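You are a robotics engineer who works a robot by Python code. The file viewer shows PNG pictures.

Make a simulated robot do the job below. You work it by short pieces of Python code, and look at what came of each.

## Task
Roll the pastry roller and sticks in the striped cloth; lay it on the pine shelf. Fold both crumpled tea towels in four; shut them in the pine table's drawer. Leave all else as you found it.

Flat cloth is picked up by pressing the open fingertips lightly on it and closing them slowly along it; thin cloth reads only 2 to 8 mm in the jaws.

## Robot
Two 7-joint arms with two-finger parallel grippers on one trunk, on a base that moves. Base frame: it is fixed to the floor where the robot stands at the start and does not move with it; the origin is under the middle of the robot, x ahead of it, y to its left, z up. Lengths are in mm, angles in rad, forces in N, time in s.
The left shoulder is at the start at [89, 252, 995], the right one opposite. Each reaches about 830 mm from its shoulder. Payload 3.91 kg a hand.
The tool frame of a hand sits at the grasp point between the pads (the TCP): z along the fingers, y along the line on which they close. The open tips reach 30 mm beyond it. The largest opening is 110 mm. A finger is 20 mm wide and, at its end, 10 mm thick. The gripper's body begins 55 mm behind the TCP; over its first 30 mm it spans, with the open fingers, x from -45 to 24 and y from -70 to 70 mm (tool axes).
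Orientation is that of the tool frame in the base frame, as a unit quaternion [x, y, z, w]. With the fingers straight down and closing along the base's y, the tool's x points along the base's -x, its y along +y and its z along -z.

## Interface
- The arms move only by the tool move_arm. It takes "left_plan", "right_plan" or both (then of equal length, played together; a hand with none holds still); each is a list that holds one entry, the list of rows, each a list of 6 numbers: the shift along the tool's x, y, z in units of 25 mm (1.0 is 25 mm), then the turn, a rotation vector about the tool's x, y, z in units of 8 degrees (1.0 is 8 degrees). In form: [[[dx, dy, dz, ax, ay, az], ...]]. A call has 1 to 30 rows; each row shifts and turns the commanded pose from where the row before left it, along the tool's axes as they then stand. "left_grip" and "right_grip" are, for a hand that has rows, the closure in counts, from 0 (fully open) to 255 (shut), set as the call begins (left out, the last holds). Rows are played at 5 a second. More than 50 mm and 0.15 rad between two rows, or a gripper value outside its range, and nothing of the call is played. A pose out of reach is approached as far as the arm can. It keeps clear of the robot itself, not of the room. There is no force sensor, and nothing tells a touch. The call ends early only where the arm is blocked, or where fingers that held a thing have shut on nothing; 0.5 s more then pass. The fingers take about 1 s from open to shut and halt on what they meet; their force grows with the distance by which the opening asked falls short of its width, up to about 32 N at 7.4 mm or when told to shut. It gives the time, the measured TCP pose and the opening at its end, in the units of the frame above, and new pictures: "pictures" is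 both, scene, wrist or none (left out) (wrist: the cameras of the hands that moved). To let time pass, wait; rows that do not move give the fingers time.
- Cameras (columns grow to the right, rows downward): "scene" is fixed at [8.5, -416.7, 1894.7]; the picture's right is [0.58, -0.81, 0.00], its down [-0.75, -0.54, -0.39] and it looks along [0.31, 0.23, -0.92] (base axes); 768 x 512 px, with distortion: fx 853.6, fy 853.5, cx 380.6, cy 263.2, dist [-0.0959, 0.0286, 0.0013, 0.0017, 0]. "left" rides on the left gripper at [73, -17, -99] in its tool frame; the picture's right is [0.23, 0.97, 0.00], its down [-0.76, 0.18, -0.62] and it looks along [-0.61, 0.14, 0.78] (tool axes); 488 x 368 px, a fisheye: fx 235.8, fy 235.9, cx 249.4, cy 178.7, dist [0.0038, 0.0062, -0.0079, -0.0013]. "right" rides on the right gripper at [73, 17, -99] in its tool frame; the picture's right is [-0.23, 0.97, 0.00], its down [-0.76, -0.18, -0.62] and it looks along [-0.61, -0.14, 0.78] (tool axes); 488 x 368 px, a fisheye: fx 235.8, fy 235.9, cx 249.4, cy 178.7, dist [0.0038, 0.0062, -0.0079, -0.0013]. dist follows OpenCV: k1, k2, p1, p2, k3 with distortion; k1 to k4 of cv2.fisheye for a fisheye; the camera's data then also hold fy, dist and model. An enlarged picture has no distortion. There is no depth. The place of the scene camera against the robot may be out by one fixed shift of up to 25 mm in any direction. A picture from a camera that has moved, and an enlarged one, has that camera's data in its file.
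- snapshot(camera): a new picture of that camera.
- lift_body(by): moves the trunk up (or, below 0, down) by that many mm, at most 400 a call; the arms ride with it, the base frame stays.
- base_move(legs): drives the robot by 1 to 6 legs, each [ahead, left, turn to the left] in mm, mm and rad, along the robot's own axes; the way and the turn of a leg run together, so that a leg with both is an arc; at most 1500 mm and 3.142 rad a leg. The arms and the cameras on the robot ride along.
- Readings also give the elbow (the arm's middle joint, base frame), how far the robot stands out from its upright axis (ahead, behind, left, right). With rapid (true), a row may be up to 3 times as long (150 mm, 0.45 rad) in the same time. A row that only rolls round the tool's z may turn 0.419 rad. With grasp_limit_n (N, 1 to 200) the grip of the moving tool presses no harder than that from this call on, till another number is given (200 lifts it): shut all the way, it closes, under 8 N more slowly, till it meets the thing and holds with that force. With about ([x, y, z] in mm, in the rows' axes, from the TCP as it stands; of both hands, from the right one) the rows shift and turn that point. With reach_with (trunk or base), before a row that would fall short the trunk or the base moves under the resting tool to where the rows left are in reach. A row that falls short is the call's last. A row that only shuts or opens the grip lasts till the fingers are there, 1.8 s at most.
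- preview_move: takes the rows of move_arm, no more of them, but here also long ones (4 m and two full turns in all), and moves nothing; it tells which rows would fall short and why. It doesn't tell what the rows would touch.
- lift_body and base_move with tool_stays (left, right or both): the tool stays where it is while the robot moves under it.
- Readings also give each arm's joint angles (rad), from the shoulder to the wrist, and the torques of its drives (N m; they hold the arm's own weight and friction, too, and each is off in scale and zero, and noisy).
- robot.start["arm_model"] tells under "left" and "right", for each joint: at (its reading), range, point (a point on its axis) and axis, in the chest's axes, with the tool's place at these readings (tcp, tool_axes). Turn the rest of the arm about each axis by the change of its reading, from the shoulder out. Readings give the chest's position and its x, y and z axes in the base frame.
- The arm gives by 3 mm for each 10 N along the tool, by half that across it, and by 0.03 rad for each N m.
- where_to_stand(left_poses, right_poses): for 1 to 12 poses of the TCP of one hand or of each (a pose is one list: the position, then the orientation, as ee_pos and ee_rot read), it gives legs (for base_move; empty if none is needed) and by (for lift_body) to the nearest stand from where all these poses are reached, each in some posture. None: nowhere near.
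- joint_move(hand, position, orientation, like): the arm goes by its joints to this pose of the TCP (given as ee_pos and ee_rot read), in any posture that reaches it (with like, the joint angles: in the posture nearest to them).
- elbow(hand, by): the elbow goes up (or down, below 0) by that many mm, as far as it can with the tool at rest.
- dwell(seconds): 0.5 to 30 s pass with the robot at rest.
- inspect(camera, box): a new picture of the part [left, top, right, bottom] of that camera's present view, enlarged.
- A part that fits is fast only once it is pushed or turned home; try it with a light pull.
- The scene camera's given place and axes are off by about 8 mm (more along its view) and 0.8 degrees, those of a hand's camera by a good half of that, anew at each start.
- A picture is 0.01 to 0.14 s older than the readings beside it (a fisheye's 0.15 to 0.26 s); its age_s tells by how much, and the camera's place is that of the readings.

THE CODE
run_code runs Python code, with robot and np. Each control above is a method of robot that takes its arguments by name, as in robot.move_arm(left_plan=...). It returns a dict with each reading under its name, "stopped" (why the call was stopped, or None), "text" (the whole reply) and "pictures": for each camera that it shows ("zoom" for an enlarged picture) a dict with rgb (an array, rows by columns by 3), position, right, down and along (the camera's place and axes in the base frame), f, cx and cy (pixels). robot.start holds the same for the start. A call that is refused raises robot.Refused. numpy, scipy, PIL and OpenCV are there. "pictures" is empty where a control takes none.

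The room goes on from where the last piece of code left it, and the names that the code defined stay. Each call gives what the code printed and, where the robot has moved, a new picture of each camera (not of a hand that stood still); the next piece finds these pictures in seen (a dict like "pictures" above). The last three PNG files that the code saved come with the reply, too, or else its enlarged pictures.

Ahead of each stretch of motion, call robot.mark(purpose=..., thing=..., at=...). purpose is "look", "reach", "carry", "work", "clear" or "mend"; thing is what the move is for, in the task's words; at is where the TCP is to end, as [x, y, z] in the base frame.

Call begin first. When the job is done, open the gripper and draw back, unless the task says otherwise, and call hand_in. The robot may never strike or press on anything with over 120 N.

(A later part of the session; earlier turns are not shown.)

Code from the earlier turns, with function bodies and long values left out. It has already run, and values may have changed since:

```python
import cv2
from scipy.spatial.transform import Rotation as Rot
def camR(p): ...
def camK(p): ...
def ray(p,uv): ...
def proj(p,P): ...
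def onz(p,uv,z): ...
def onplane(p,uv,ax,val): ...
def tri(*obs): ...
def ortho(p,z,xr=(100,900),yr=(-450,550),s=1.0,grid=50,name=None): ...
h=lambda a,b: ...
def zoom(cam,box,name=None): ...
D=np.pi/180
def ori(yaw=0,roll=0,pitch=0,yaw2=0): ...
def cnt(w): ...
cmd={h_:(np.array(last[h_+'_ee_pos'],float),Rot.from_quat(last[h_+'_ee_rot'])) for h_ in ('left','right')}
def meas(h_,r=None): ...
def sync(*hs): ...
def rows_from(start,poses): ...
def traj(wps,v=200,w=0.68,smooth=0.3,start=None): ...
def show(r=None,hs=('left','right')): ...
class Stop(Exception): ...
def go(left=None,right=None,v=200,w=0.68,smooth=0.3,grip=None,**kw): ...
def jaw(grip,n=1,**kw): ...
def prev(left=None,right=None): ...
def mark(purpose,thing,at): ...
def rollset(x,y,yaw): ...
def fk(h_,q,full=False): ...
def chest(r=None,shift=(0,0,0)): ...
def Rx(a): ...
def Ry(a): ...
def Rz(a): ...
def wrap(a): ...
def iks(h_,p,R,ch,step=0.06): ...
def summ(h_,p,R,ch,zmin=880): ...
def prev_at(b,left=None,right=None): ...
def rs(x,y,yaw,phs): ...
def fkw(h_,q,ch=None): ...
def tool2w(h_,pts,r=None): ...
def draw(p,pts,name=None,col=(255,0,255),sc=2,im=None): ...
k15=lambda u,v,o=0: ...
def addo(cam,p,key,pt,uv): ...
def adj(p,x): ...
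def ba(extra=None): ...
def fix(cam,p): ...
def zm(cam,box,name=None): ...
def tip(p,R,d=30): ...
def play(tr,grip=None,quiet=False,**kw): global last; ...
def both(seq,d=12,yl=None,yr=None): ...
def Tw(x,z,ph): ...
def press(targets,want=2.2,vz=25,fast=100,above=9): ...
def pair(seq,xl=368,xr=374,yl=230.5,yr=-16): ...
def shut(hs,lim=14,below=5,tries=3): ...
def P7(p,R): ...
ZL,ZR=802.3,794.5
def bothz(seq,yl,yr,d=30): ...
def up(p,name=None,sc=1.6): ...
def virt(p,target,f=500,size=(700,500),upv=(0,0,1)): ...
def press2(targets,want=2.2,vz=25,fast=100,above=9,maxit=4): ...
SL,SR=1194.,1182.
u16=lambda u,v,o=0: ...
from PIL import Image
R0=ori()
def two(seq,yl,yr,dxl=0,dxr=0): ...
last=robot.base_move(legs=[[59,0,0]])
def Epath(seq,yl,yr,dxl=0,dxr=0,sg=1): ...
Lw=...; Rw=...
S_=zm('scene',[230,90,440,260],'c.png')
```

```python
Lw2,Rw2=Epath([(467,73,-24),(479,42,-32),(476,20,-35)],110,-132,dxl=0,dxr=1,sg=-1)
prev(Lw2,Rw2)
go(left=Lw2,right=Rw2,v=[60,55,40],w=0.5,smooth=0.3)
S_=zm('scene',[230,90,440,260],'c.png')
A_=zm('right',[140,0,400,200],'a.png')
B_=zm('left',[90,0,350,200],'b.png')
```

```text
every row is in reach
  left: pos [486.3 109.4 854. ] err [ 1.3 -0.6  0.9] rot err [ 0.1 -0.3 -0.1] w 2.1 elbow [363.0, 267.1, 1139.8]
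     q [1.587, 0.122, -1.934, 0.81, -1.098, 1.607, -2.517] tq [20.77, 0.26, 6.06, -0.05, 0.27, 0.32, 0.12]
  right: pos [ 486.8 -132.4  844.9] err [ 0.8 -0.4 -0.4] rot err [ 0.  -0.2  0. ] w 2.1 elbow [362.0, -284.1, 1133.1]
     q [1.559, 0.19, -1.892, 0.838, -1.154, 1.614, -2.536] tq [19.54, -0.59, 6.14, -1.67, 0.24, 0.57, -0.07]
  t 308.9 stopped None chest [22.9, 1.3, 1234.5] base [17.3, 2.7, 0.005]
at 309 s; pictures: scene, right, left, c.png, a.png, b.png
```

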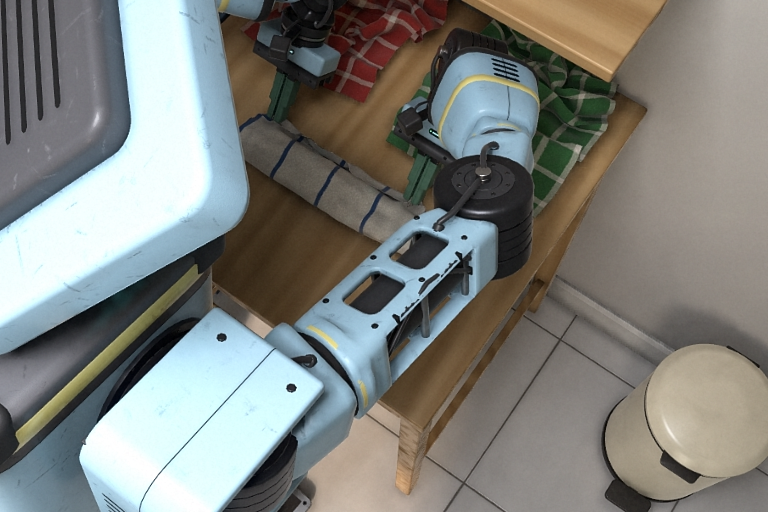

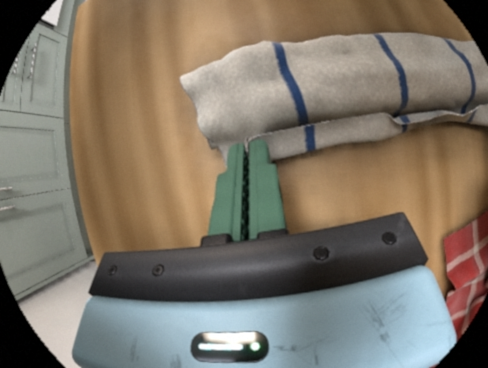

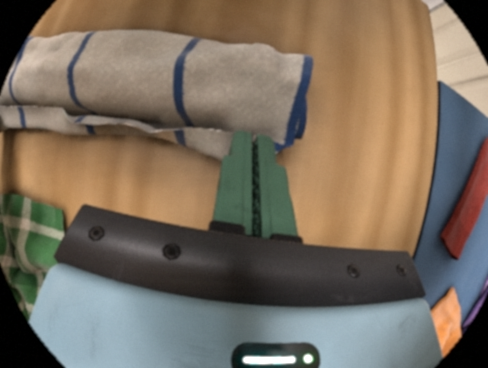

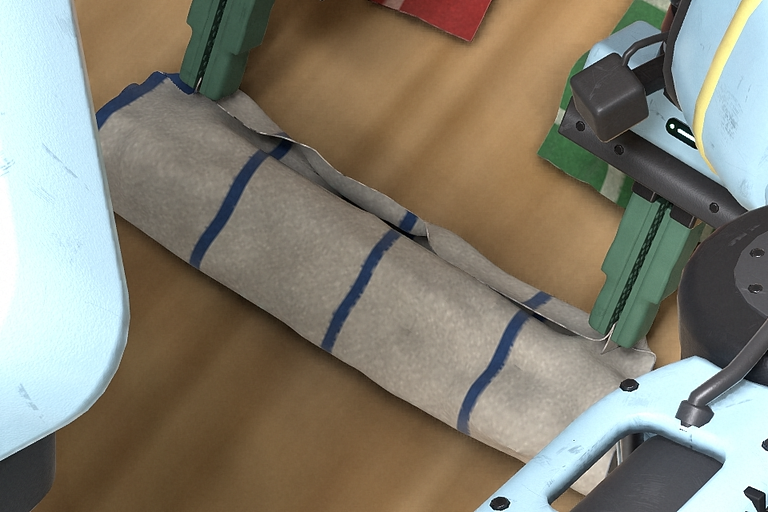

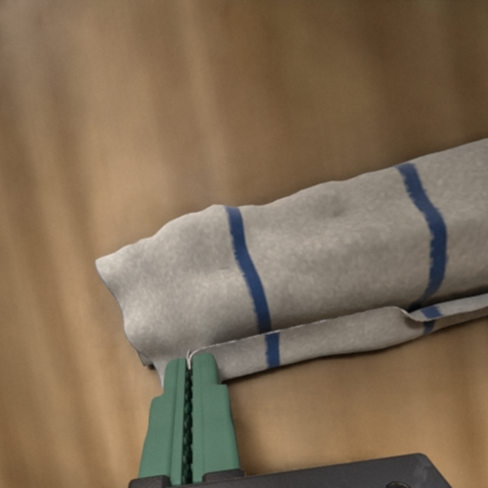

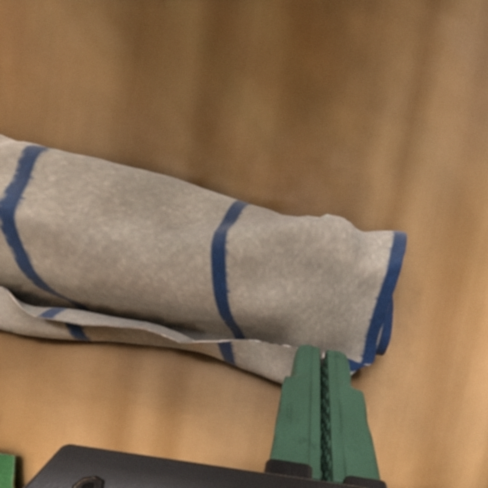

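```python
print([onz(S_,uv,806).round(0) for uv in [(197,268),(330,350),(465,432)]])
Lw2,Rw2=Epath([(479,17,-35),(497,12,-32),(514,20,-25)],114,-136,dxl=0,dxr=1,sg=-1)
prev(Lw2,Rw2)
mark('clear','striped cloth',Lw2[-1][0])
go(left=Lw2,right=Rw2,v=[14,35,45],smooth=0.2,grip={'left':15,'right':15})
S_=zm('scene',[230,90,440,260],'c.png')
A_=zm('right',[140,0,400,200],'a.png')
B_=zm('left',[90,0,350,200],'b.png')
```

```text
[array([[395.,  58., 806.]]), array([[397., -21., 806.]]), array([[399., -99., 806.]])]
every row is in reach
  left: pos [518.5 114.  854.4] err [0.9 0.  0.2] rot err [ 0.2  0.2 -0. ] w 15.1 elbow [365.9, 272.0, 1151.1]
     q [1.621, 0.138, -1.941, 0.833, -1.175, 1.491, -2.51] tq [21.66, 0.09, 5.85, 0.11, 0.25, 0.25, 0.12]
  right: pos [ 519.4 -135.6  846.5] err [0.8 0.4 0.1] rot err [0.  0.2 0. ] w 15.1 elbow [364.0, -289.0, 1144.1]
     q [1.595, 0.204, -1.895, 0.862, -1.23, 1.496, -2.529] tq [20.54, 0.49, 6.68, -1.47, 0.25, 0.38, 0.02]
  t 310.9 stopped None chest [23.3, 1.3, 1234.5] base [17.3, 2.7, 0.005]
at 311 s; pictures: scene, right, left, c.png, a.png, b.png
```

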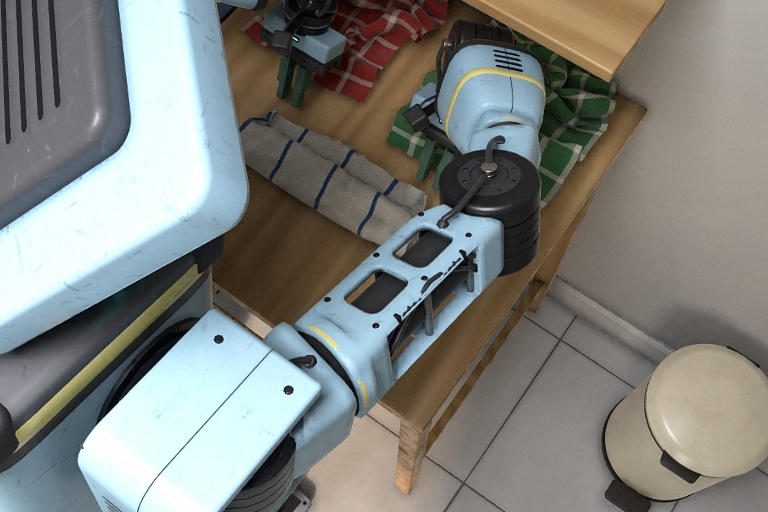

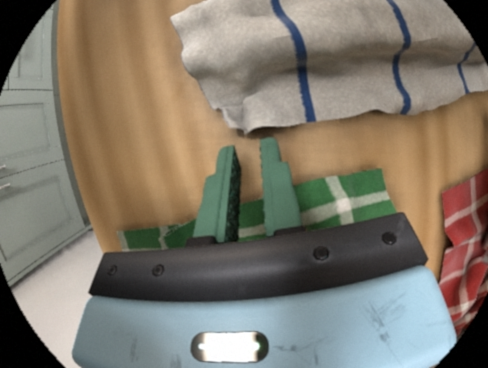

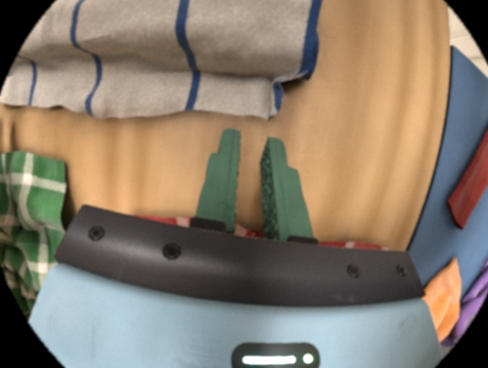

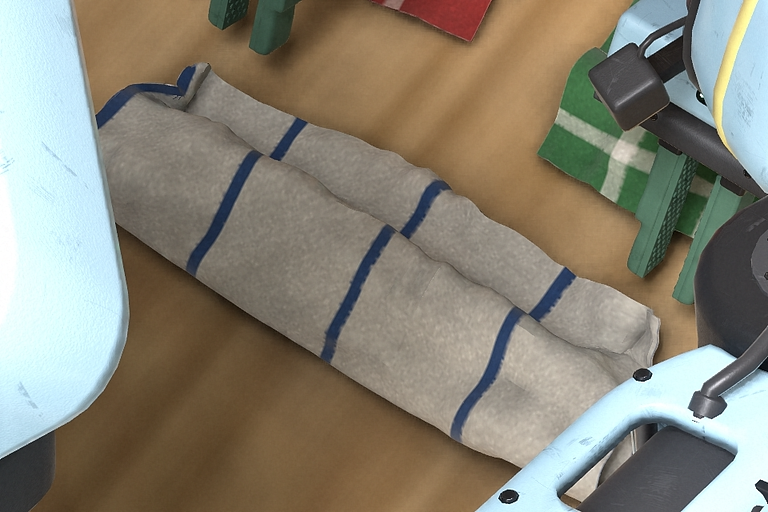

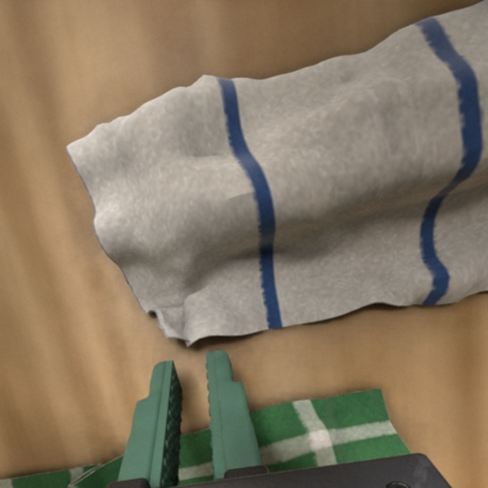

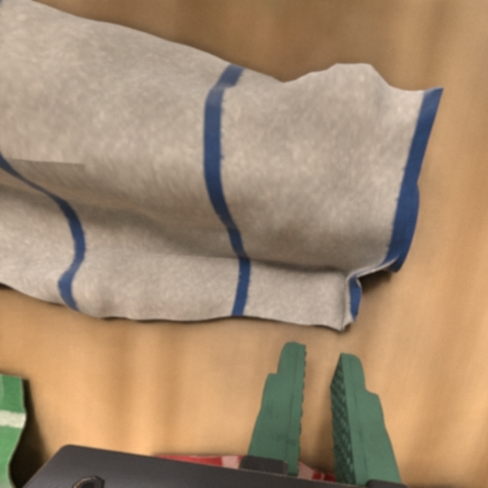

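```python
ortho(S_,815,(370,510),(-170,170),3,10,'o.png')
def Rg(h_,p=6,lean=8):
    base=ori(yaw=90,roll=lean) if h_=='left' else ori(yaw=-90,roll=-lean)
    return Rot.from_euler('y',-p*D)*base
GL,GR=Rg('left'),Rg('right')
Lw=[tip((490,112,ZL+62),ori(yaw=15,pitch=-15)),tip((430,88,ZL+62),GL),tip((425,86,ZL+48),GL)]
Rw=[tip((490,-134,ZR+62),ori(yaw=-15,pitch=-15)),tip((425,-108,ZR+62),GR),tip((420,-106,ZR+48),GR)]
prev(Lw,Rw)
mark('reach','rolled striped cloth',tip((425,86,ZL+8),GL)[0])
go(left=Lw,right=Rw,v=[110,130,60],w=0.7,grip={'left':80,'right':80})
S_=zm('scene',[230,90,450,270],'c.png')
A_=zm('right',[110,20,390,240])
B_=zm('left',[110,20,390,240])
i1=ortho(A_,ZR+16,(360,500),(-170,0),3,10)
i2=ortho(B_,ZL+16,(360,500),(-20,150),3,10)
Image.fromarray(np.hstack([i2,i1])).save('o2.png')
```

```text
every row is in reach
  left: pos [423.1  90.4 880. ] err [1.2 0.2 0.2] rot err [-0.  -0.1 -0.3] w 79.8 elbow [357.0, 364.0, 1247.0]
     q [1.941, 0.407, -2.231, 1.913, -1.817, 0.813, 0.003] tq [17.54, 0.87, 8.02, 1.22, -0.03, -0.06, -0.01]
  right: pos [ 418.4 -110.   872.2] err [1.5 0.2 0.2] rot err [ 0.   0.2 -0.2] w 79.4 elbow [343.1, -398.2, 1213.1]
     q [1.826, 0.538, -2.115, 1.946, -1.897, 0.92, -0.049] tq [15.82, 0.73, 8.39, 0.11, -0.15, 0.01, 0.02]
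  t 314.3 stopped None chest [23.6, 1.3, 1234.2] base [17.3, 2.7, 0.005]
at 314 s; pictures: scene, right, left, o.png, c.png, o2.png
```

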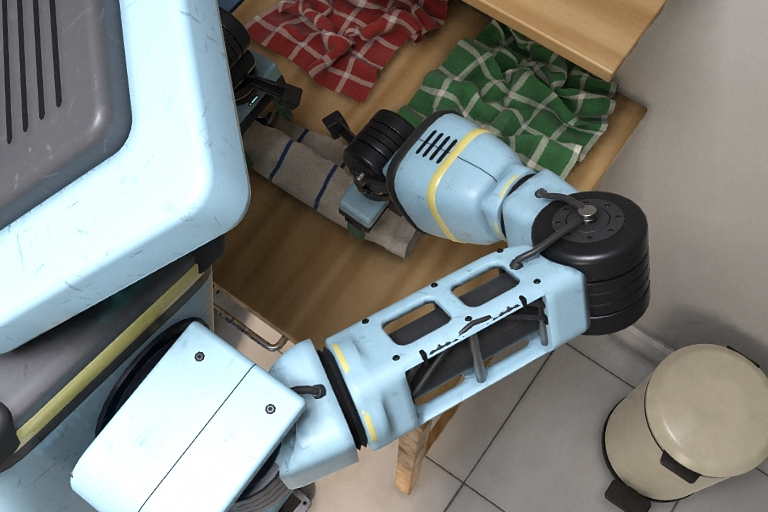

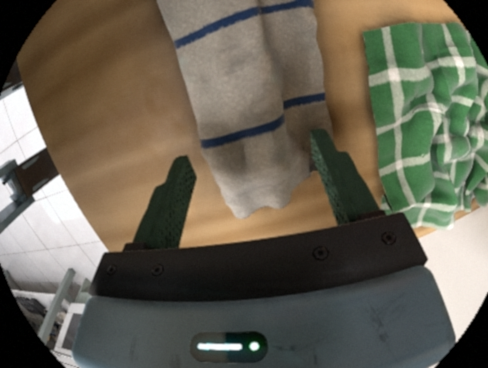

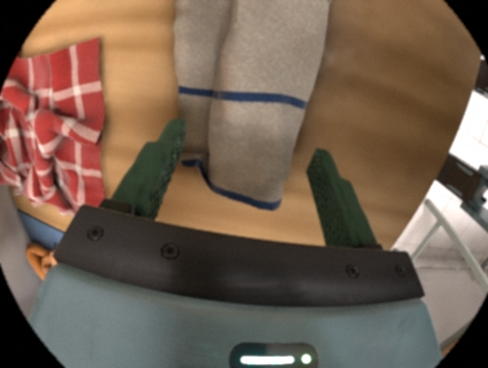

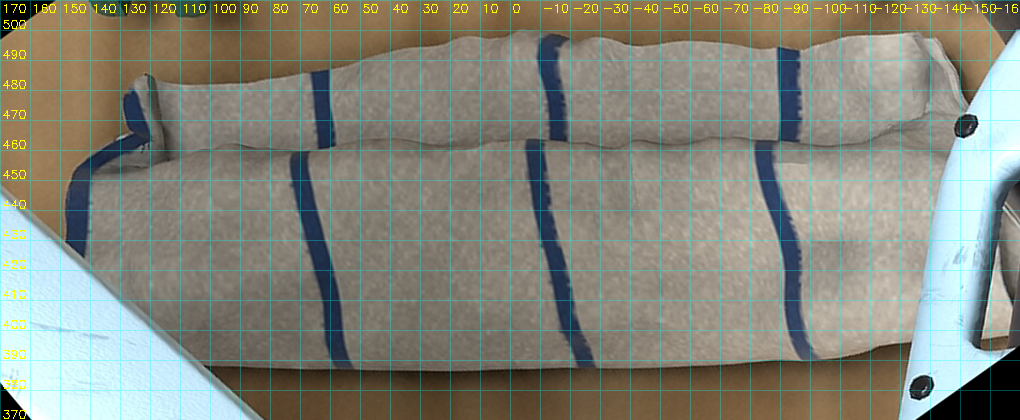

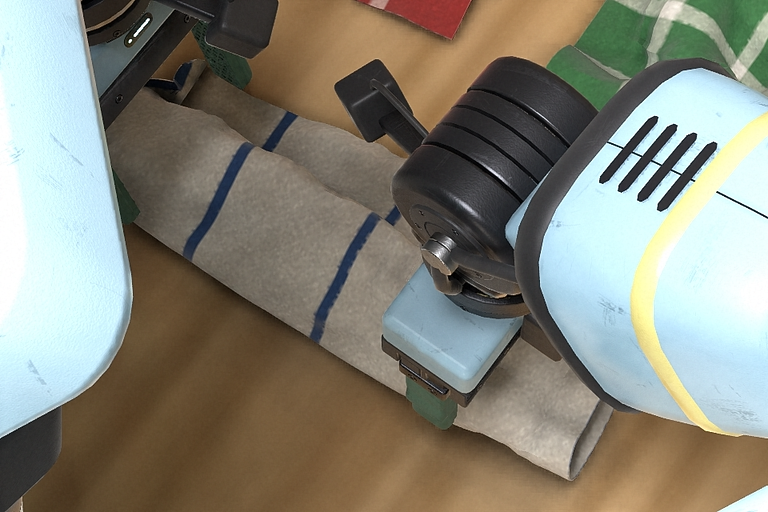

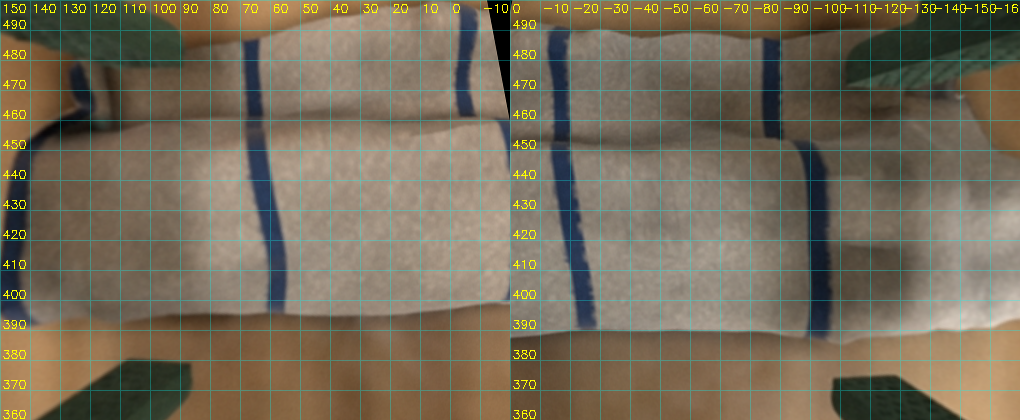

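```python
go(left=[tip((428,86,ZL+20),GL),tip((428,86,ZL+8.3),GL)],right=[tip((421,-106,ZR+21),GR),tip((421,-106,ZR+8.8),GR)],v=[70,30],smooth=0.25)
```

```text
left: pos [426.2  90.2 840.8] err [1.3 0.  0.7] rot err [-0.  -0.1 -0.3] w 79.8 elbow [357.1, 362.9, 1206.9]
     q [1.812, 0.407, -2.196, 1.831, -1.899, 0.824, -0.016] tq [17.07, 0.02, 7.72, 1.21, -0.21, -0.2, 0.07]
  right: pos [ 418.8 -110.1  833.5] err [0.9 0.1 0.7] rot err [0.  0.2 0. ] w 79.4 elbow [345.1, -390.1, 1187.9]
     q [1.744, 0.51, -2.136, 1.871, -1.963, 0.876, -0.045] tq [15.21, -0.08, 7.85, 0.0, -0.21, -0.12, -0.01]
  t 315.8 stopped None chest [23.4, 1.3, 1234.2] base [17.3, 2.7, 0.005]
at 316 s; pictures: scene, right, left
```

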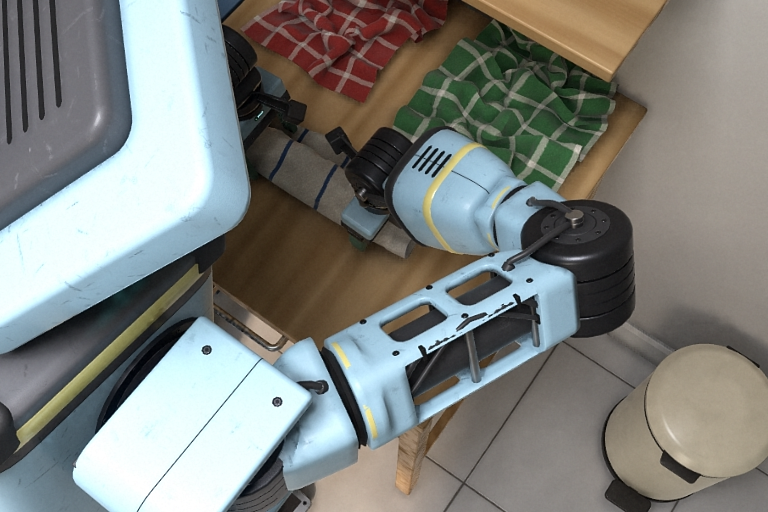

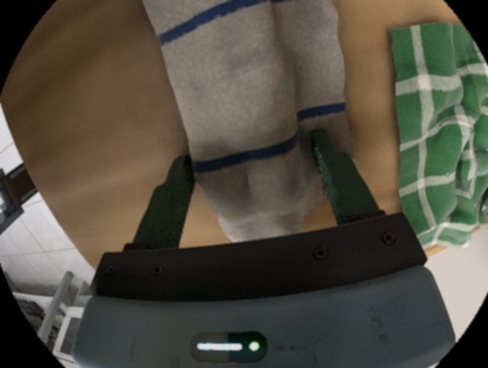

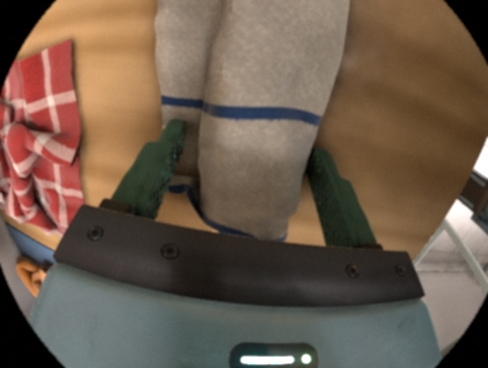

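```python
go(left=[(cmd['left'][0]+[0,0,-1],None)],right=[(cmd['right'][0]+[0,0,-1],None)],v=2,smooth=0.1,grip={'left':0,'right':0},grasp_limit_n=6,quiet=True)
print(last['left_width'],last['right_width'])
jaw({'left':0,'right':0},grasp_limit_n=6,quiet=True)
print(last['left_width'],last['right_width'])
jaw({'left':0,'right':0},n=2,grasp_limit_n=16)
S_=zm('scene',[230,90,450,270],'c.png')
A_=zm('right',[130,60,370,250],'a.png')
B_=zm('left',[130,60,370,250],'b.png')
```

```text
51.4 52.7
51.4 52.7
  left: pos [426.5  90.  839.7] err [ 1.6 -0.2  0.6] rot err [ 0.  -0.2  0. ] w 51.0 elbow [356.8, 362.9, 1205.9]
     q [1.808, 0.405, -2.194, 1.829, -1.904, 0.826, -0.007] tq [17.12, -0.01, 7.91, 1.4, -0.07, -0.11, 0.08]
  right: pos [ 418.7 -110.1  832. ] err [0.8 0.1 0.2] rot err [0.  0.2 0.2] w 52.1 elbow [345.1, -390.0, 1187.1]
     q [1.74, 0.51, -2.136, 1.869, -1.965, 0.874, -0.051] tq [15.86, 0.13, 8.17, -0.33, -0.09, -0.08, 0.03]
  t 319.4 stopped None chest [23.5, 1.3, 1234.2] base [17.3, 2.7, 0.005]
at 320 s; pictures: scene, right, left, c.png, a.png, b.png
```

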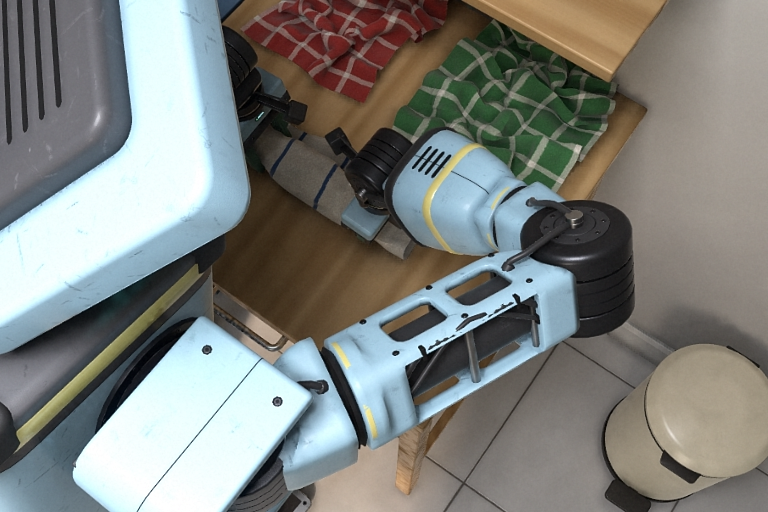

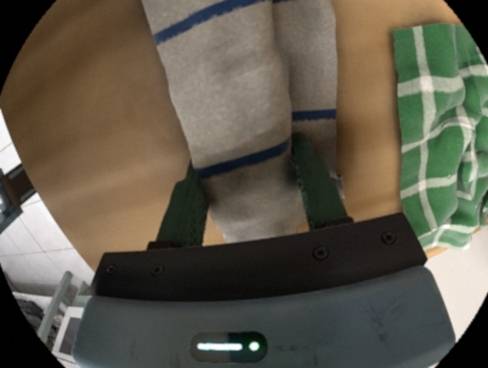

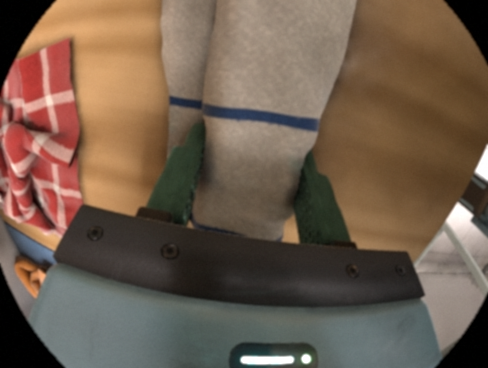

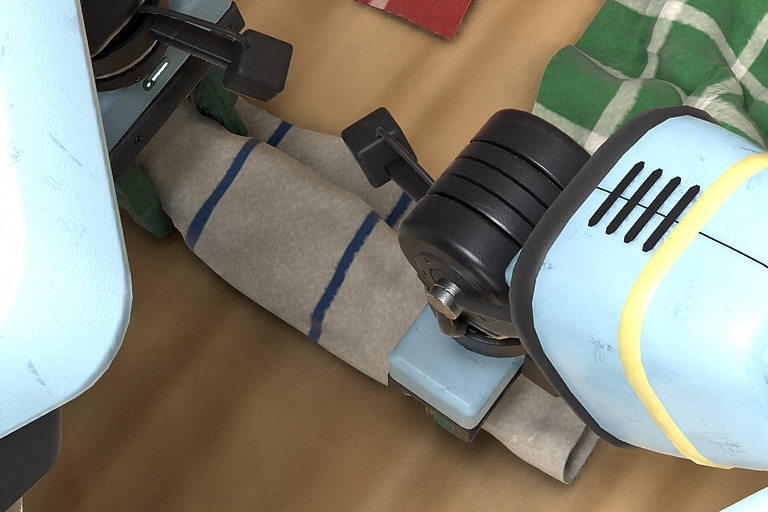

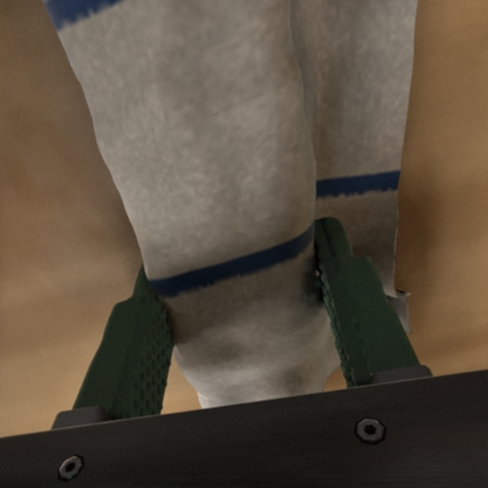

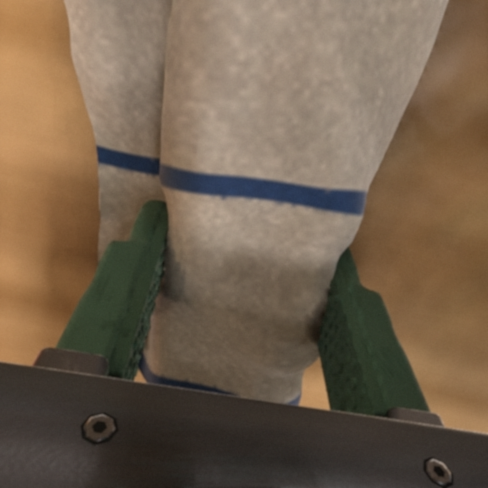

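```python
def Gp(seq):
    """seq of (x centre in left frame, height over table); frames blend from table to shelf"""
    L=[];R_=[]
    for x,h in seq:
        k=np.clip(h/388.,0,1)
        L.append(tip((x,86,ZL+7.3+h+k*(SL-ZL-388)),GL)); R_.append(tip((x-7+k*DXR,-106,ZR+7.8+h+k*(SR-ZR-388)),GR))
    return L,R_
DXR=4
Lw,Rw=Gp([(428,20),(428,70),(430,330),(450,440),(520,455),(592,440)])
prev(Lw+Gp([(630,388)])[0],Rw+Gp([(630,388)])[1])
mark('carry','rolled striped cloth',Gp([(625,388)])[0][0][0])
go(left=Lw[:2],right=Rw[:2],v=[40,90],smooth=0.3)
S_=zm('scene',[230,70,450,270],'c.png')
A_=zm('right',[130,0,370,250],'a.png')
B_=zm('left',[130,0,370,250],'b.png')
```

```text
every row is in reach
  left: pos [426.2  89.6 895.9] err [  1.3  -0.6 -13.9] rot err [ 0.2 -0.  -0.3] w 0.0 elbow [353.0, 372.9, 1244.1]
     q [1.918, 0.44, -2.155, 1.918, -1.799, 0.888, -0.037] tq [17.09, 0.61, 8.27, 0.97, -0.15, -0.11, 0.04]
  right: pos [ 419.3 -109.9  887.6] err [  0.7   0.3 -14.2] rot err [0.2 0.1 0.1] w 0.0 elbow [341.0, -401.0, 1223.1]
     q [1.852, 0.548, -2.105, 1.965, -1.869, 0.934, -0.059] tq [15.57, -0.23, 8.46, -0.57, -0.03, -0.06, -0.09]
  t 322.2 stopped stopped in row 6 (left hand): the held thing left the tool; the commanded pose is now the measured one chest [22.9, 1.2, 1235.1] base [17.3, 2.7, 0.005]
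[]
Traceback (most recent call last):
  File "code134", line 13, in <module>
    go(left=Lw[:2],right=Rw[:2],v=[40,90],smooth=0.3)
    ~~^^^^^^^^^^^^^^^^^^^^^^^^^^^^^^^^^^^^^^^^^^^^^^^
  File "code8", line 74, in go
    return play(traj(wps,v,w,smooth),grip,**kw)
  File "code35", line 14, in play
    show(r,hs); print(notes); sync(*hs); raise Stop(r['stopped'] or notes[0])
                                         ^^^^^^^^^^^^^^^^^^^^^^^^^^^^^^^^^^^^
Stop: stopped in row 6 (left hand): the held thing left the tool; the commanded pose is now the measured one
at 322 s; pictures: scene, right, left
```

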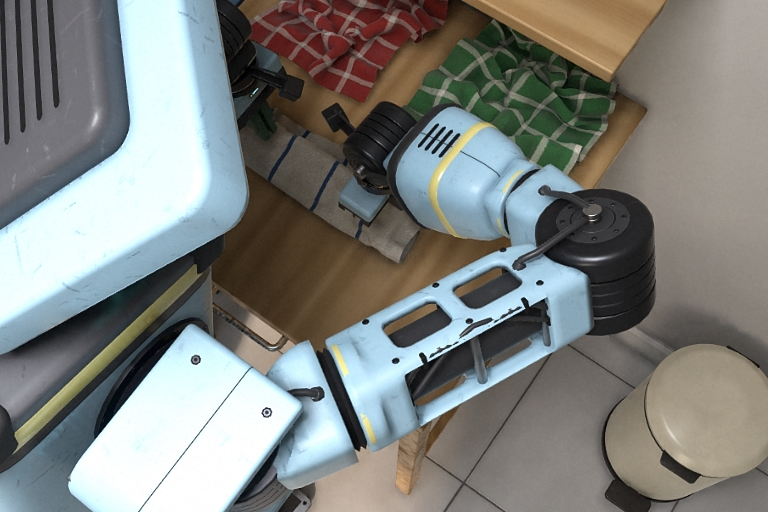

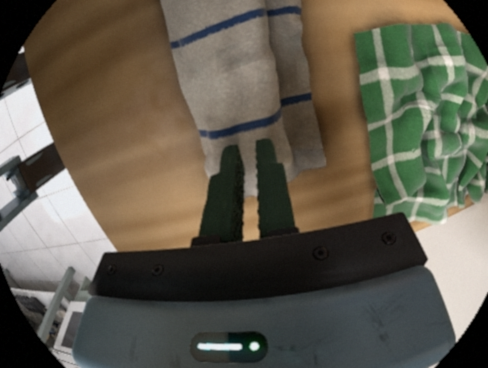

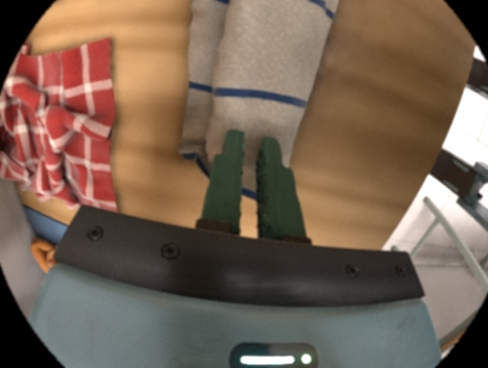

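```python
S_=zm('scene',[230,90,450,280],'c.png')
A_=zm('right',[130,0,370,230],'a.png')
B_=zm('left',[130,0,370,230],'b.png')
print(last['text'])
```

```text
t: 322.2
left_ee_pos: [426.2, 89.6, 895.9]
left_ee_rot: [-0.7, 0.709, -0.085, -0.011]
left_width: 0.0
left_joint angles: [1.918, 0.44, -2.155, 1.918, -1.799, 0.888, -0.037]
left_joint torques: [17.09, 0.61, 8.27, 0.97, -0.15, -0.11, 0.04]
left_elbow: [353.0, 372.9, 1244.1]
right_ee_pos: [419.3, -109.9, 887.6]
right_ee_rot: [0.701, 0.707, 0.087, -0.014]
right_width: 0.0
right_joint angles: [1.852, 0.548, -2.105, 1.965, -1.869, 0.934, -0.059]
right_joint torques: [15.57, -0.23, 8.46, -0.57, -0.03, -0.06, -0.09]
right_elbow: [341.0, -401.0, 1223.1]
left joints allow a turn about the tool's z of: [2.967, -3.142]
right joints allow a turn about the tool's z of: [3.84, -2.967]
trunk travel left (down, up): [-482.0, 32.0]
robot x, y, heading: [17.3, 2.7, 0.005]
stands out: [460.0, 280.0, 440.0, 480.0]
chest position: [22.9, 1.2, 1235.1]
chest axes: [[0.9683, 0.0034, -0.2498], [-0.0035, 1.0, 0.0], [0.2498, 0.0009, 0.9683]]
stopped in row 6 (left hand): the held thing left the tool; the commanded pose is now the measured one
at 322 s; pictures: c.png, a.png, b.png
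```

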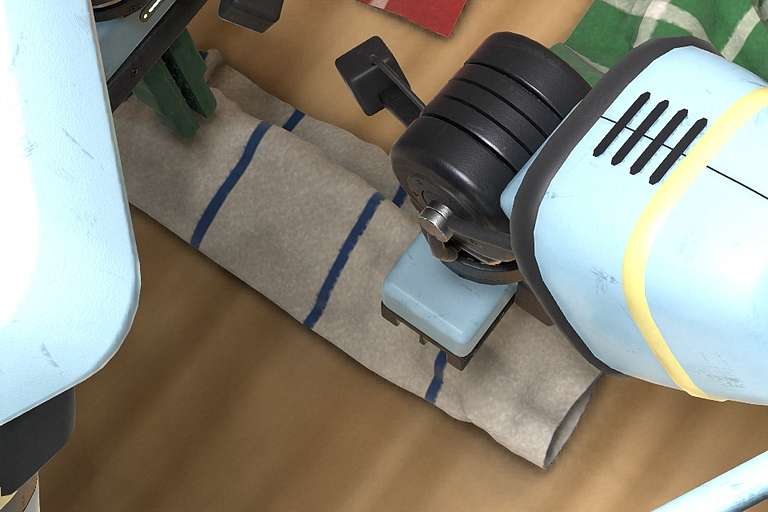

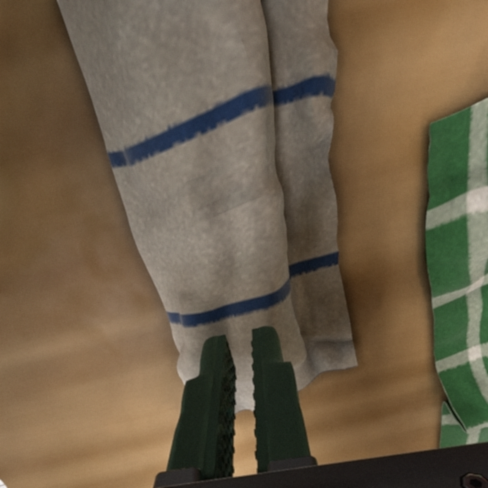

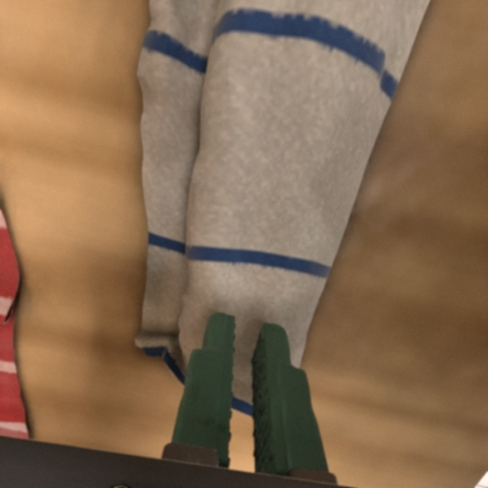

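```python
A_=zm('right',[140,0,340,110],'a.png')
B_=zm('left',[160,0,360,110],'b.png')
S_=zm('scene',[255,115,415,255],'c.png')
print(A_['position'],B_['position'])
```

```text
[426.93994    -45.77359562 994.60694747] [431.70929375  31.31888283 996.3924299 ]
at 322 s; pictures: a.png, b.png, c.png
```

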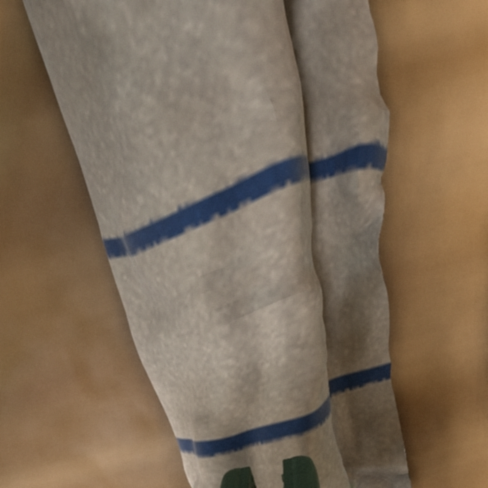

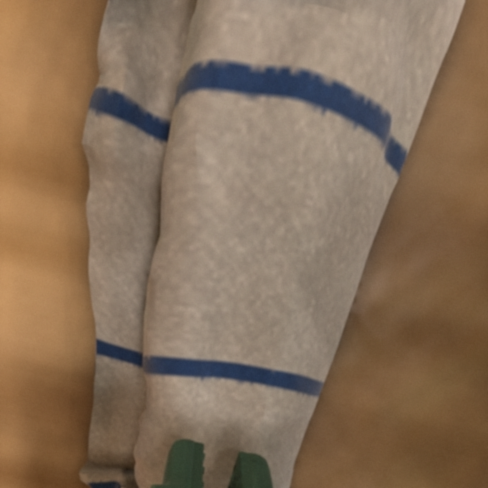

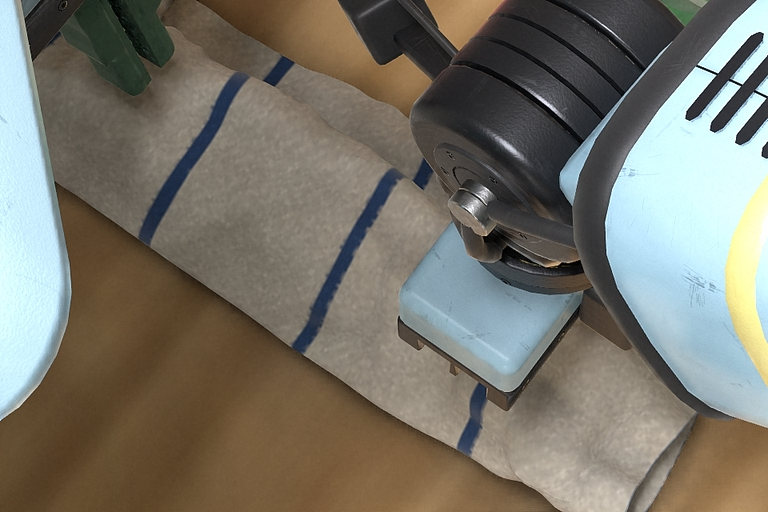

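```python
def dens(pts,n=300):
    pts=np.array(pts,float); s=np.r_[0,np.cumsum(np.linalg.norm(np.diff(pts,axis=0),axis=1))]; t=np.linspace(0,s[-1],n)
    return np.c_[np.interp(t,s,pts[:,0]),np.interp(t,s,pts[:,1])]
def curve3(p1,pts1,p2,pts2):
    o1=np.array(p1['position'],float);o2=np.array(p2['position'],float); d2=ray(p2,dens(pts2)); out=[]
    for uv in pts1:
        d1=ray(p1,uv)[0]; n=np.cross(d1,d2); n/=np.linalg.norm(n,axis=1)[:,None]; e=np.abs(n@(o2-o1)); k=np.argmin(e)
        X,err=tri((p1,uv),(p2,dens(pts2)[k])); out.append(np.r_[X,e[k]])
    return np.array(out).round(1)
cS=[(298,349),(312,325),(330,283),(350,246),(375,208),(390,180),(398,174)]
cB=[(402,163),(390,148),(385,128),(360,110),(320,92),(280,81),(240,77),(205,77),(182,88)]
cA=[(105,247),(125,246),(160,232),(200,212),(245,192),(280,174),(303,168)]
print(curve3(B_,cB,S_,cS)); print(curve3(A_,cA,S_,cS))
print('end',tri((B_,(93,97)),(A_,(385,157))))
i1=ortho(A_,ZR+16,(360,500),(-110,30),3,10)
i2=ortho(B_,ZL+16,(360,500),(-40,110),3,10)
Image.fromarray(np.hstack([i2,i1])).save('o2.png')
```

```text
[[ 3.906e+02 -1.650e+01  7.996e+02  1.000e-01]
 [ 3.976e+02 -1.760e+01  8.068e+02  0.000e+00]
 [ 4.030e+02 -1.890e+01  8.178e+02  1.000e-01]
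 [ 4.129e+02 -1.870e+01  8.264e+02  1.000e-01]
 [ 4.258e+02 -1.820e+01  8.329e+02  1.000e-01]
 [ 4.371e+02 -1.760e+01  8.349e+02  0.000e+00]
 [ 4.479e+02 -1.610e+01  8.355e+02  0.000e+00]
 [ 4.575e+02 -1.460e+01  8.345e+02  0.000e+00]
 [ 4.638e+02 -1.270e+01  8.274e+02  1.900e+00]]
[[387.8 -23.8 821.6   0. ]
 [399.4 -28.2 848.7   0. ]
 [411.  -28.3 857.    0. ]
 [422.5 -26.3 855.8   0. ]
 [435.1 -24.8 856.2   0. ]
 [444.5 -23.4 857.7   0. ]
 [450.9 -23.1 855.2   0. ]]
end (array([499.2, -14.9, 787.6]), [4.9, 4.9])
at 322 s; pictures: o2.png
```

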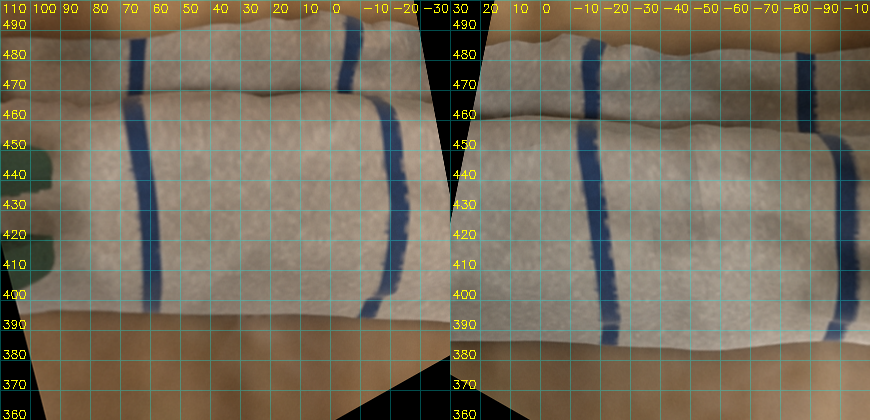

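```python
import glob,os
fs=sorted(glob.glob('pics/*'),key=os.path.getmtime); print(len(fs)); print(os.getcwd(), os.listdir('.')[:60])
print([os.path.basename(f) for f in fs])
```

```text
ene.json', '331_left.png', '026_scene.json', '211_zoom.png', '281_left.json', '323_zoom.json', '322_left.json', '437_zoom.png', '418_scene.png', '255_zoom.json', '026_right.json', '354_zoom.png', '035_right.json', '263_left.png', '208_scene.json', '312_zoom.png', '370_scene.png', '271_scene.json', '000_right.png', '256_scene.png', '023_left.json', '236_zoom.json', '469_left.json', '150_right.json', '208_left.json', '202_left.png', '460_zoom.json', '097_right.json', '288_scene.json', '077_scene.png', '299_right.png', '174_right.json', '466_zoom.png', '342_zoom.png', '229_zoom.png', '248_right.json', '424_scene.json', '208_scene.png', '256_left.png', '032_left.png', '155_zoom.json', '267_scene.json', '121_zoom.png', '192_right.png', '081_zoom.png', '156_right.png', '073_left.png', '053_left.png', '468_zoom.json', '297_zoom.json', '301_right.png', '341_right.json', '181_scene.png', '207_zoom.png', '418_left.json', '469_right.json', '408_scene.json', '276_right.png', '182_zoom.json', '451_left.json', '451_scene.json', '035_scene.json', '108_scene.png', '077_scene.json', '259_left.json', '027_zoom.png', '342_zoom.json', '331_right.png', '174_left.json', '414_right.png', '386_right.png', '223_scene.png', '255_zoom.png', '386_left.json', '142_left.png', '023_left.png', '347_scene.json', '463_right.json', '040_scene.json', '001_left.png', '481_left.png', '378_scene.png', '478_left.png', '370_right.png', '306_right.json', '042_zoom.png', '047_left.json', '437_zoom.json', '457_right.json', '041_left.json', '367_zoom.json', '426_scene.png', '213_right.json', '248_left.png', '108_left.png', '292_right.json',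 '140_zoom.png', '276_right.json', '070_scene.json', '254_zoom.json', '111_zoom.png', '060_right.png', '248_scene.json', '215_left.json', '423_zoom.png', '023_scene.json', '287_right.png', '114_scene.json', '248_right.png', '077_right.png', '281_scene.png', '292_scene.png', '256_right.json', '336_scene.json', '487_zoom.png', '283_zoom.png', '281_right.png', '142_scene.json', '403_scene.json', '144_zoom.json', '070_scene.png', '160_right.png', '381_right.json', '407_zoom.json', '483_zoom.png', '426_right.png', '043_zoom.png', '090_left.json', '376_left.json', '359_left.png', '414_left.json', '243_right.png', '067_right.png', '350_left.png', '208_right.json', '115_zoom.png', '336_right.json', '232_right.json', '077_right.json', '484_zoom.png', '167_left.json', '487_zoom.json', '304_zoom.png', '432_zoom.json', '087_zoom.json', '450_zoom.png', '142_scene.png', '075_zoom.json', '090_scene.json', '053_left.json', '198_zoom.json', '462_zoom.png', '096_zoom.json', '313_zoom.json', '216_zoom.json', '469_left.png', '456_zoom.json', '113_zoom.png', '378_left.json', '359_right.json', '053_right.json', '461_zoom.png', '451_scene.png', '080_zoom.json', '001_left.json', '241_zoom.png', '220_zoom.png', '114_right.png', '202_right.png', '287_left.png', '183_zoom.json', '213_left.png', '421_zoom.json', '403_left.json', '399_right.png', '045_zoom.json', '192_left.png', '398_zoom.json', '173_zoom.png', '035_left.png', '227_zoom.png', '026_right.png', '142_right.json', '386_left.png', '037_scene.json', '408_left.json', '114_scene.png', '192_right.json', '048_zoom.png', '402_zoom.json', '042_zoom.json', '058_scene.json', '311_zoom.json', '104_scene.json', '347_left.png', '192_left.json', '124_scene.png', '032_scene.png', '378_left.png', '164_zoom.png', '276_scene.png', '026_left.json', '386_scene.json',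 '310_zoom.json', '235_zoom.json', '037_left.png', '365_zoom.json', '469_scene.json', '276_scene.json', '424_right.png', '232_right.png', '131_zoom.png', '426_left.png', '029_zoom.json', '431_zoom.json', '058_scene.png', '216_zoom.png', '421_zoom.png', '242_zoom.json', '152_zoom.json', '213_scene.png', '256_left.json', '467_zoom.json', '067_scene.json', '117_zoom.png', '124_right.png', '449_zoom.json', '274_zoom.png', '448_zoom.png', '228_left.png', '341_right.png', '462_zoom.json', '394_left.png', '270_zoom.json', '343_zoom.png', '030_zoom.png', '307_zoom.png', '398_zoom.png', '222_scene.png', '440_zoom.json', '156_scene.png', '397_zoom.png', '301_scene.png', '136_left.png', '332_zoom.png', '412_zoom.png', '236_zoom.png', '153_zoom.png', '315_right.png', '292_left.json', '035_left.json', '181_left.png', '155_zoom.png', '446_scene.json', '259_right.png', '376_right.json', '481_scene.png', '438_left.png', '207_zoom.json', '247_zoom.json', '215_right.json', '149_zoom.json', '337_zoom.json', '422_zoom.png', '041_left.png', '242_zoom.png', '367_zoom.png', '481_scene.json', '023_right.json', '222_scene.json', '307_zoom.json', '350_scene.json', '468_zoom.png', '124_right.json', '318_zoom.png', '136_right.json', '478_left.json', '073_right.json', '037_right.json', '289_left.png', '431_zoom.png', '006_zoom.json', '095_left.json', '471_left.png', '229_zoom.json', '150_left.json', '414_right.json', '355_right.png', '486_zoom.png', '139_zoom.png', '167_left.png', '438_right.png', '073_scene.png', '295_zoom.png', '208_right.png', '306_left.png', '189_zoom.png', '118_zoom.json', '088_zoom.json', '271_right.json', '332_zoom.json', '006_zoom.png', '032_right.json', '456_zoom.png', '355_left.png', '263_scene.png', '433_right.png', '322_scene.json', '296_zoom.json', '360_zoom.png', '355_left.json',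 '324_zoom.json', '116_zoom.json', '104_left.json', '145_zoom.json', '112_zoom.png', '032_scene.json', '234_zoom.png', '132_left.png', '476_zoom.png', '315_left.png', '457_left.png', '399_scene.png', '350_scene.png', '301_left.png', '060_right.json', '004_zoom.json', '167_scene.png', '350_left.json', '299_left.png', '222_right.png', '196_zoom.png', '123_zoom.json', '318_zoom.json', '399_scene.json', '232_left.png', '414_scene.json', '181_left.json', '482_zoom.png', '284_zoom.json', '228_right.json', '469_scene.png', '088_zoom.png', '475_zoom.json', '481_left.json', '408_left.png', '355_right.json', '181_right.png', '433_left.json', '310_zoom.png', '276_left.png', '129_zoom.png', '243_left.json', '354_zoom.json', '172_zoom.png', '418_right.png', '344_zoom.png', '315_left.json', '481_right.png', '010_zoom.png', '267_right.png', '076_zoom.png', '090_right.json', '124_left.png', '381_right.png', '389_zoom.png', '418_right.json', '394_right.png', '129_zoom.json', '217_zoom.json', '401_zoom.png', '249_zoom.json', '132_scene.png', '451_right.png', '040_scene.png', '424_left.png', '347_right.json', '366_right.json', '083_right.png', '066_zoom.png', '331_left.json', '070_right.png', '315_scene.json', '292_scene.json', '082_zoom.png', '430_zoom.png', '003_zoom.png', '481_right.json', '463_scene.json', '316_zoom.png', '471_right.json', '102_zoom.json', '455_zoom.json', '372_zoom.png', '327_left.json', '220_zoom.json', '180_zoom.png', '028_zoom.png', '256_scene.json', '041_right.png', '294_scene.json', '408_scene.png', '350_right.png', '016_left.png', '202_scene.png', '009_zoom.json', '227_zoom.json', '451_right.json', '366_left.json', '160_right.json', '136_left.json', '370_left.json', '341_left.json', '228_scene.png', '217_zoom.png', '002_zoom.png', '067_left.json', '423_zoom.json',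 '028_zoom.json', '322_scene.png', '222_left.json', '294_left.png', '266_zoom.json', '208_left.png', '457_scene.png', '471_scene.json', '210_zoom.png', '324_zoom.png', '156_left.png', '279_zoom.png', '336_right.png', '406_zoom.png', '228_scene.json', '095_scene.json', '136_scene.png', '198_zoom.png', '454_zoom.png', '306_left.json', '054_zoom.png', '202_left.json', '243_scene.json', '067_right.json', '476_zoom.json', '215_scene.json', '223_scene.json', '232_scene.json', '144_zoom.png', '181_scene.json', '156_scene.json', '026_left.png', '387_zoom.png', '005_zoom.json', '178_zoom.png', '485_zoom.json', '457_scene.json', '240_zoom.json', '463_right.png', '035_scene.png', '001_scene.json', '259_left.png', '358_scene.json', '259_scene.json', '275_zoom.json', '068_zoom.json', '060_left.png', '373_scene.json', '000_right.json', '372_zoom.json', '432_zoom.png', '077_left.json', '267_left.json', '149_zoom.png', '131_zoom.json', '123_zoom.png']
at 322 s; pictures: none, as the robot has not moved
```

```python
import json
names=sorted(os.path.basename(f) for f in glob.glob('pics/*.png'))
sel=[n for n in names if 190<=int(n[:3])<=262 and 'scene' not in n]
print(sel)
def sheet(sel,w=244,cols=8,name='sheet.png'):
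    ims=[]
    for n in sel:
        im=np.array(Image.open('pics/'+n).convert('RGB')); h=int(im.shape[0]*w/im.shape[1]); im=cv2.resize(im,(w,h),interpolation=cv2.INTER_AREA)
        c=np.zeros((w,w,3),np.uint8); c[:min(h,w)]=im[:w]; cv2.putText(c,n[:-4],(3,14),0,0.5,(255,255,0),1); ims.append(c)
    while len(ims)%cols: ims.append(np.zeros((w,w,3),np.uint8))
    Image.fromarray(np.vstack([np.hstack(ims[i:i+cols]) for i in range(0,len(ims),cols)])).save(name)
sheet([n for n in sel if 'zoom' not in n],w=220,cols=7)
```

```text
['190_zoom.png', '191_zoom.png', '192_left.png', '192_right.png', '196_zoom.png', '197_zoom.png', '198_zoom.png', '202_left.png', '202_right.png', '207_zoom.png', '208_left.png', '208_right.png', '210_zoom.png', '211_zoom.png', '212_zoom.png', '213_left.png', '213_right.png', '215_left.png', '215_right.png', '216_zoom.png', '217_zoom.png', '220_zoom.png', '221_zoom.png', '222_left.png', '222_right.png', '226_zoom.png', '227_zoom.png', '228_left.png', '228_right.png', '229_zoom.png', '230_zoom.png', '232_left.png', '232_right.png', '233_left.png', '234_zoom.png', '235_zoom.png', '236_zoom.png', '237_zoom.png', '240_zoom.png', '241_zoom.png', '242_zoom.png', '243_left.png', '243_right.png', '246_zoom.png', '247_zoom.png', '248_left.png', '248_right.png', '249_zoom.png', '250_zoom.png', '251_zoom.png', '254_zoom.png', '255_zoom.png', '256_left.png', '256_right.png', '259_left.png', '259_right.png', '261_zoom.png', '262_zoom.png']
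at 322 s; pictures: sheet.png
```

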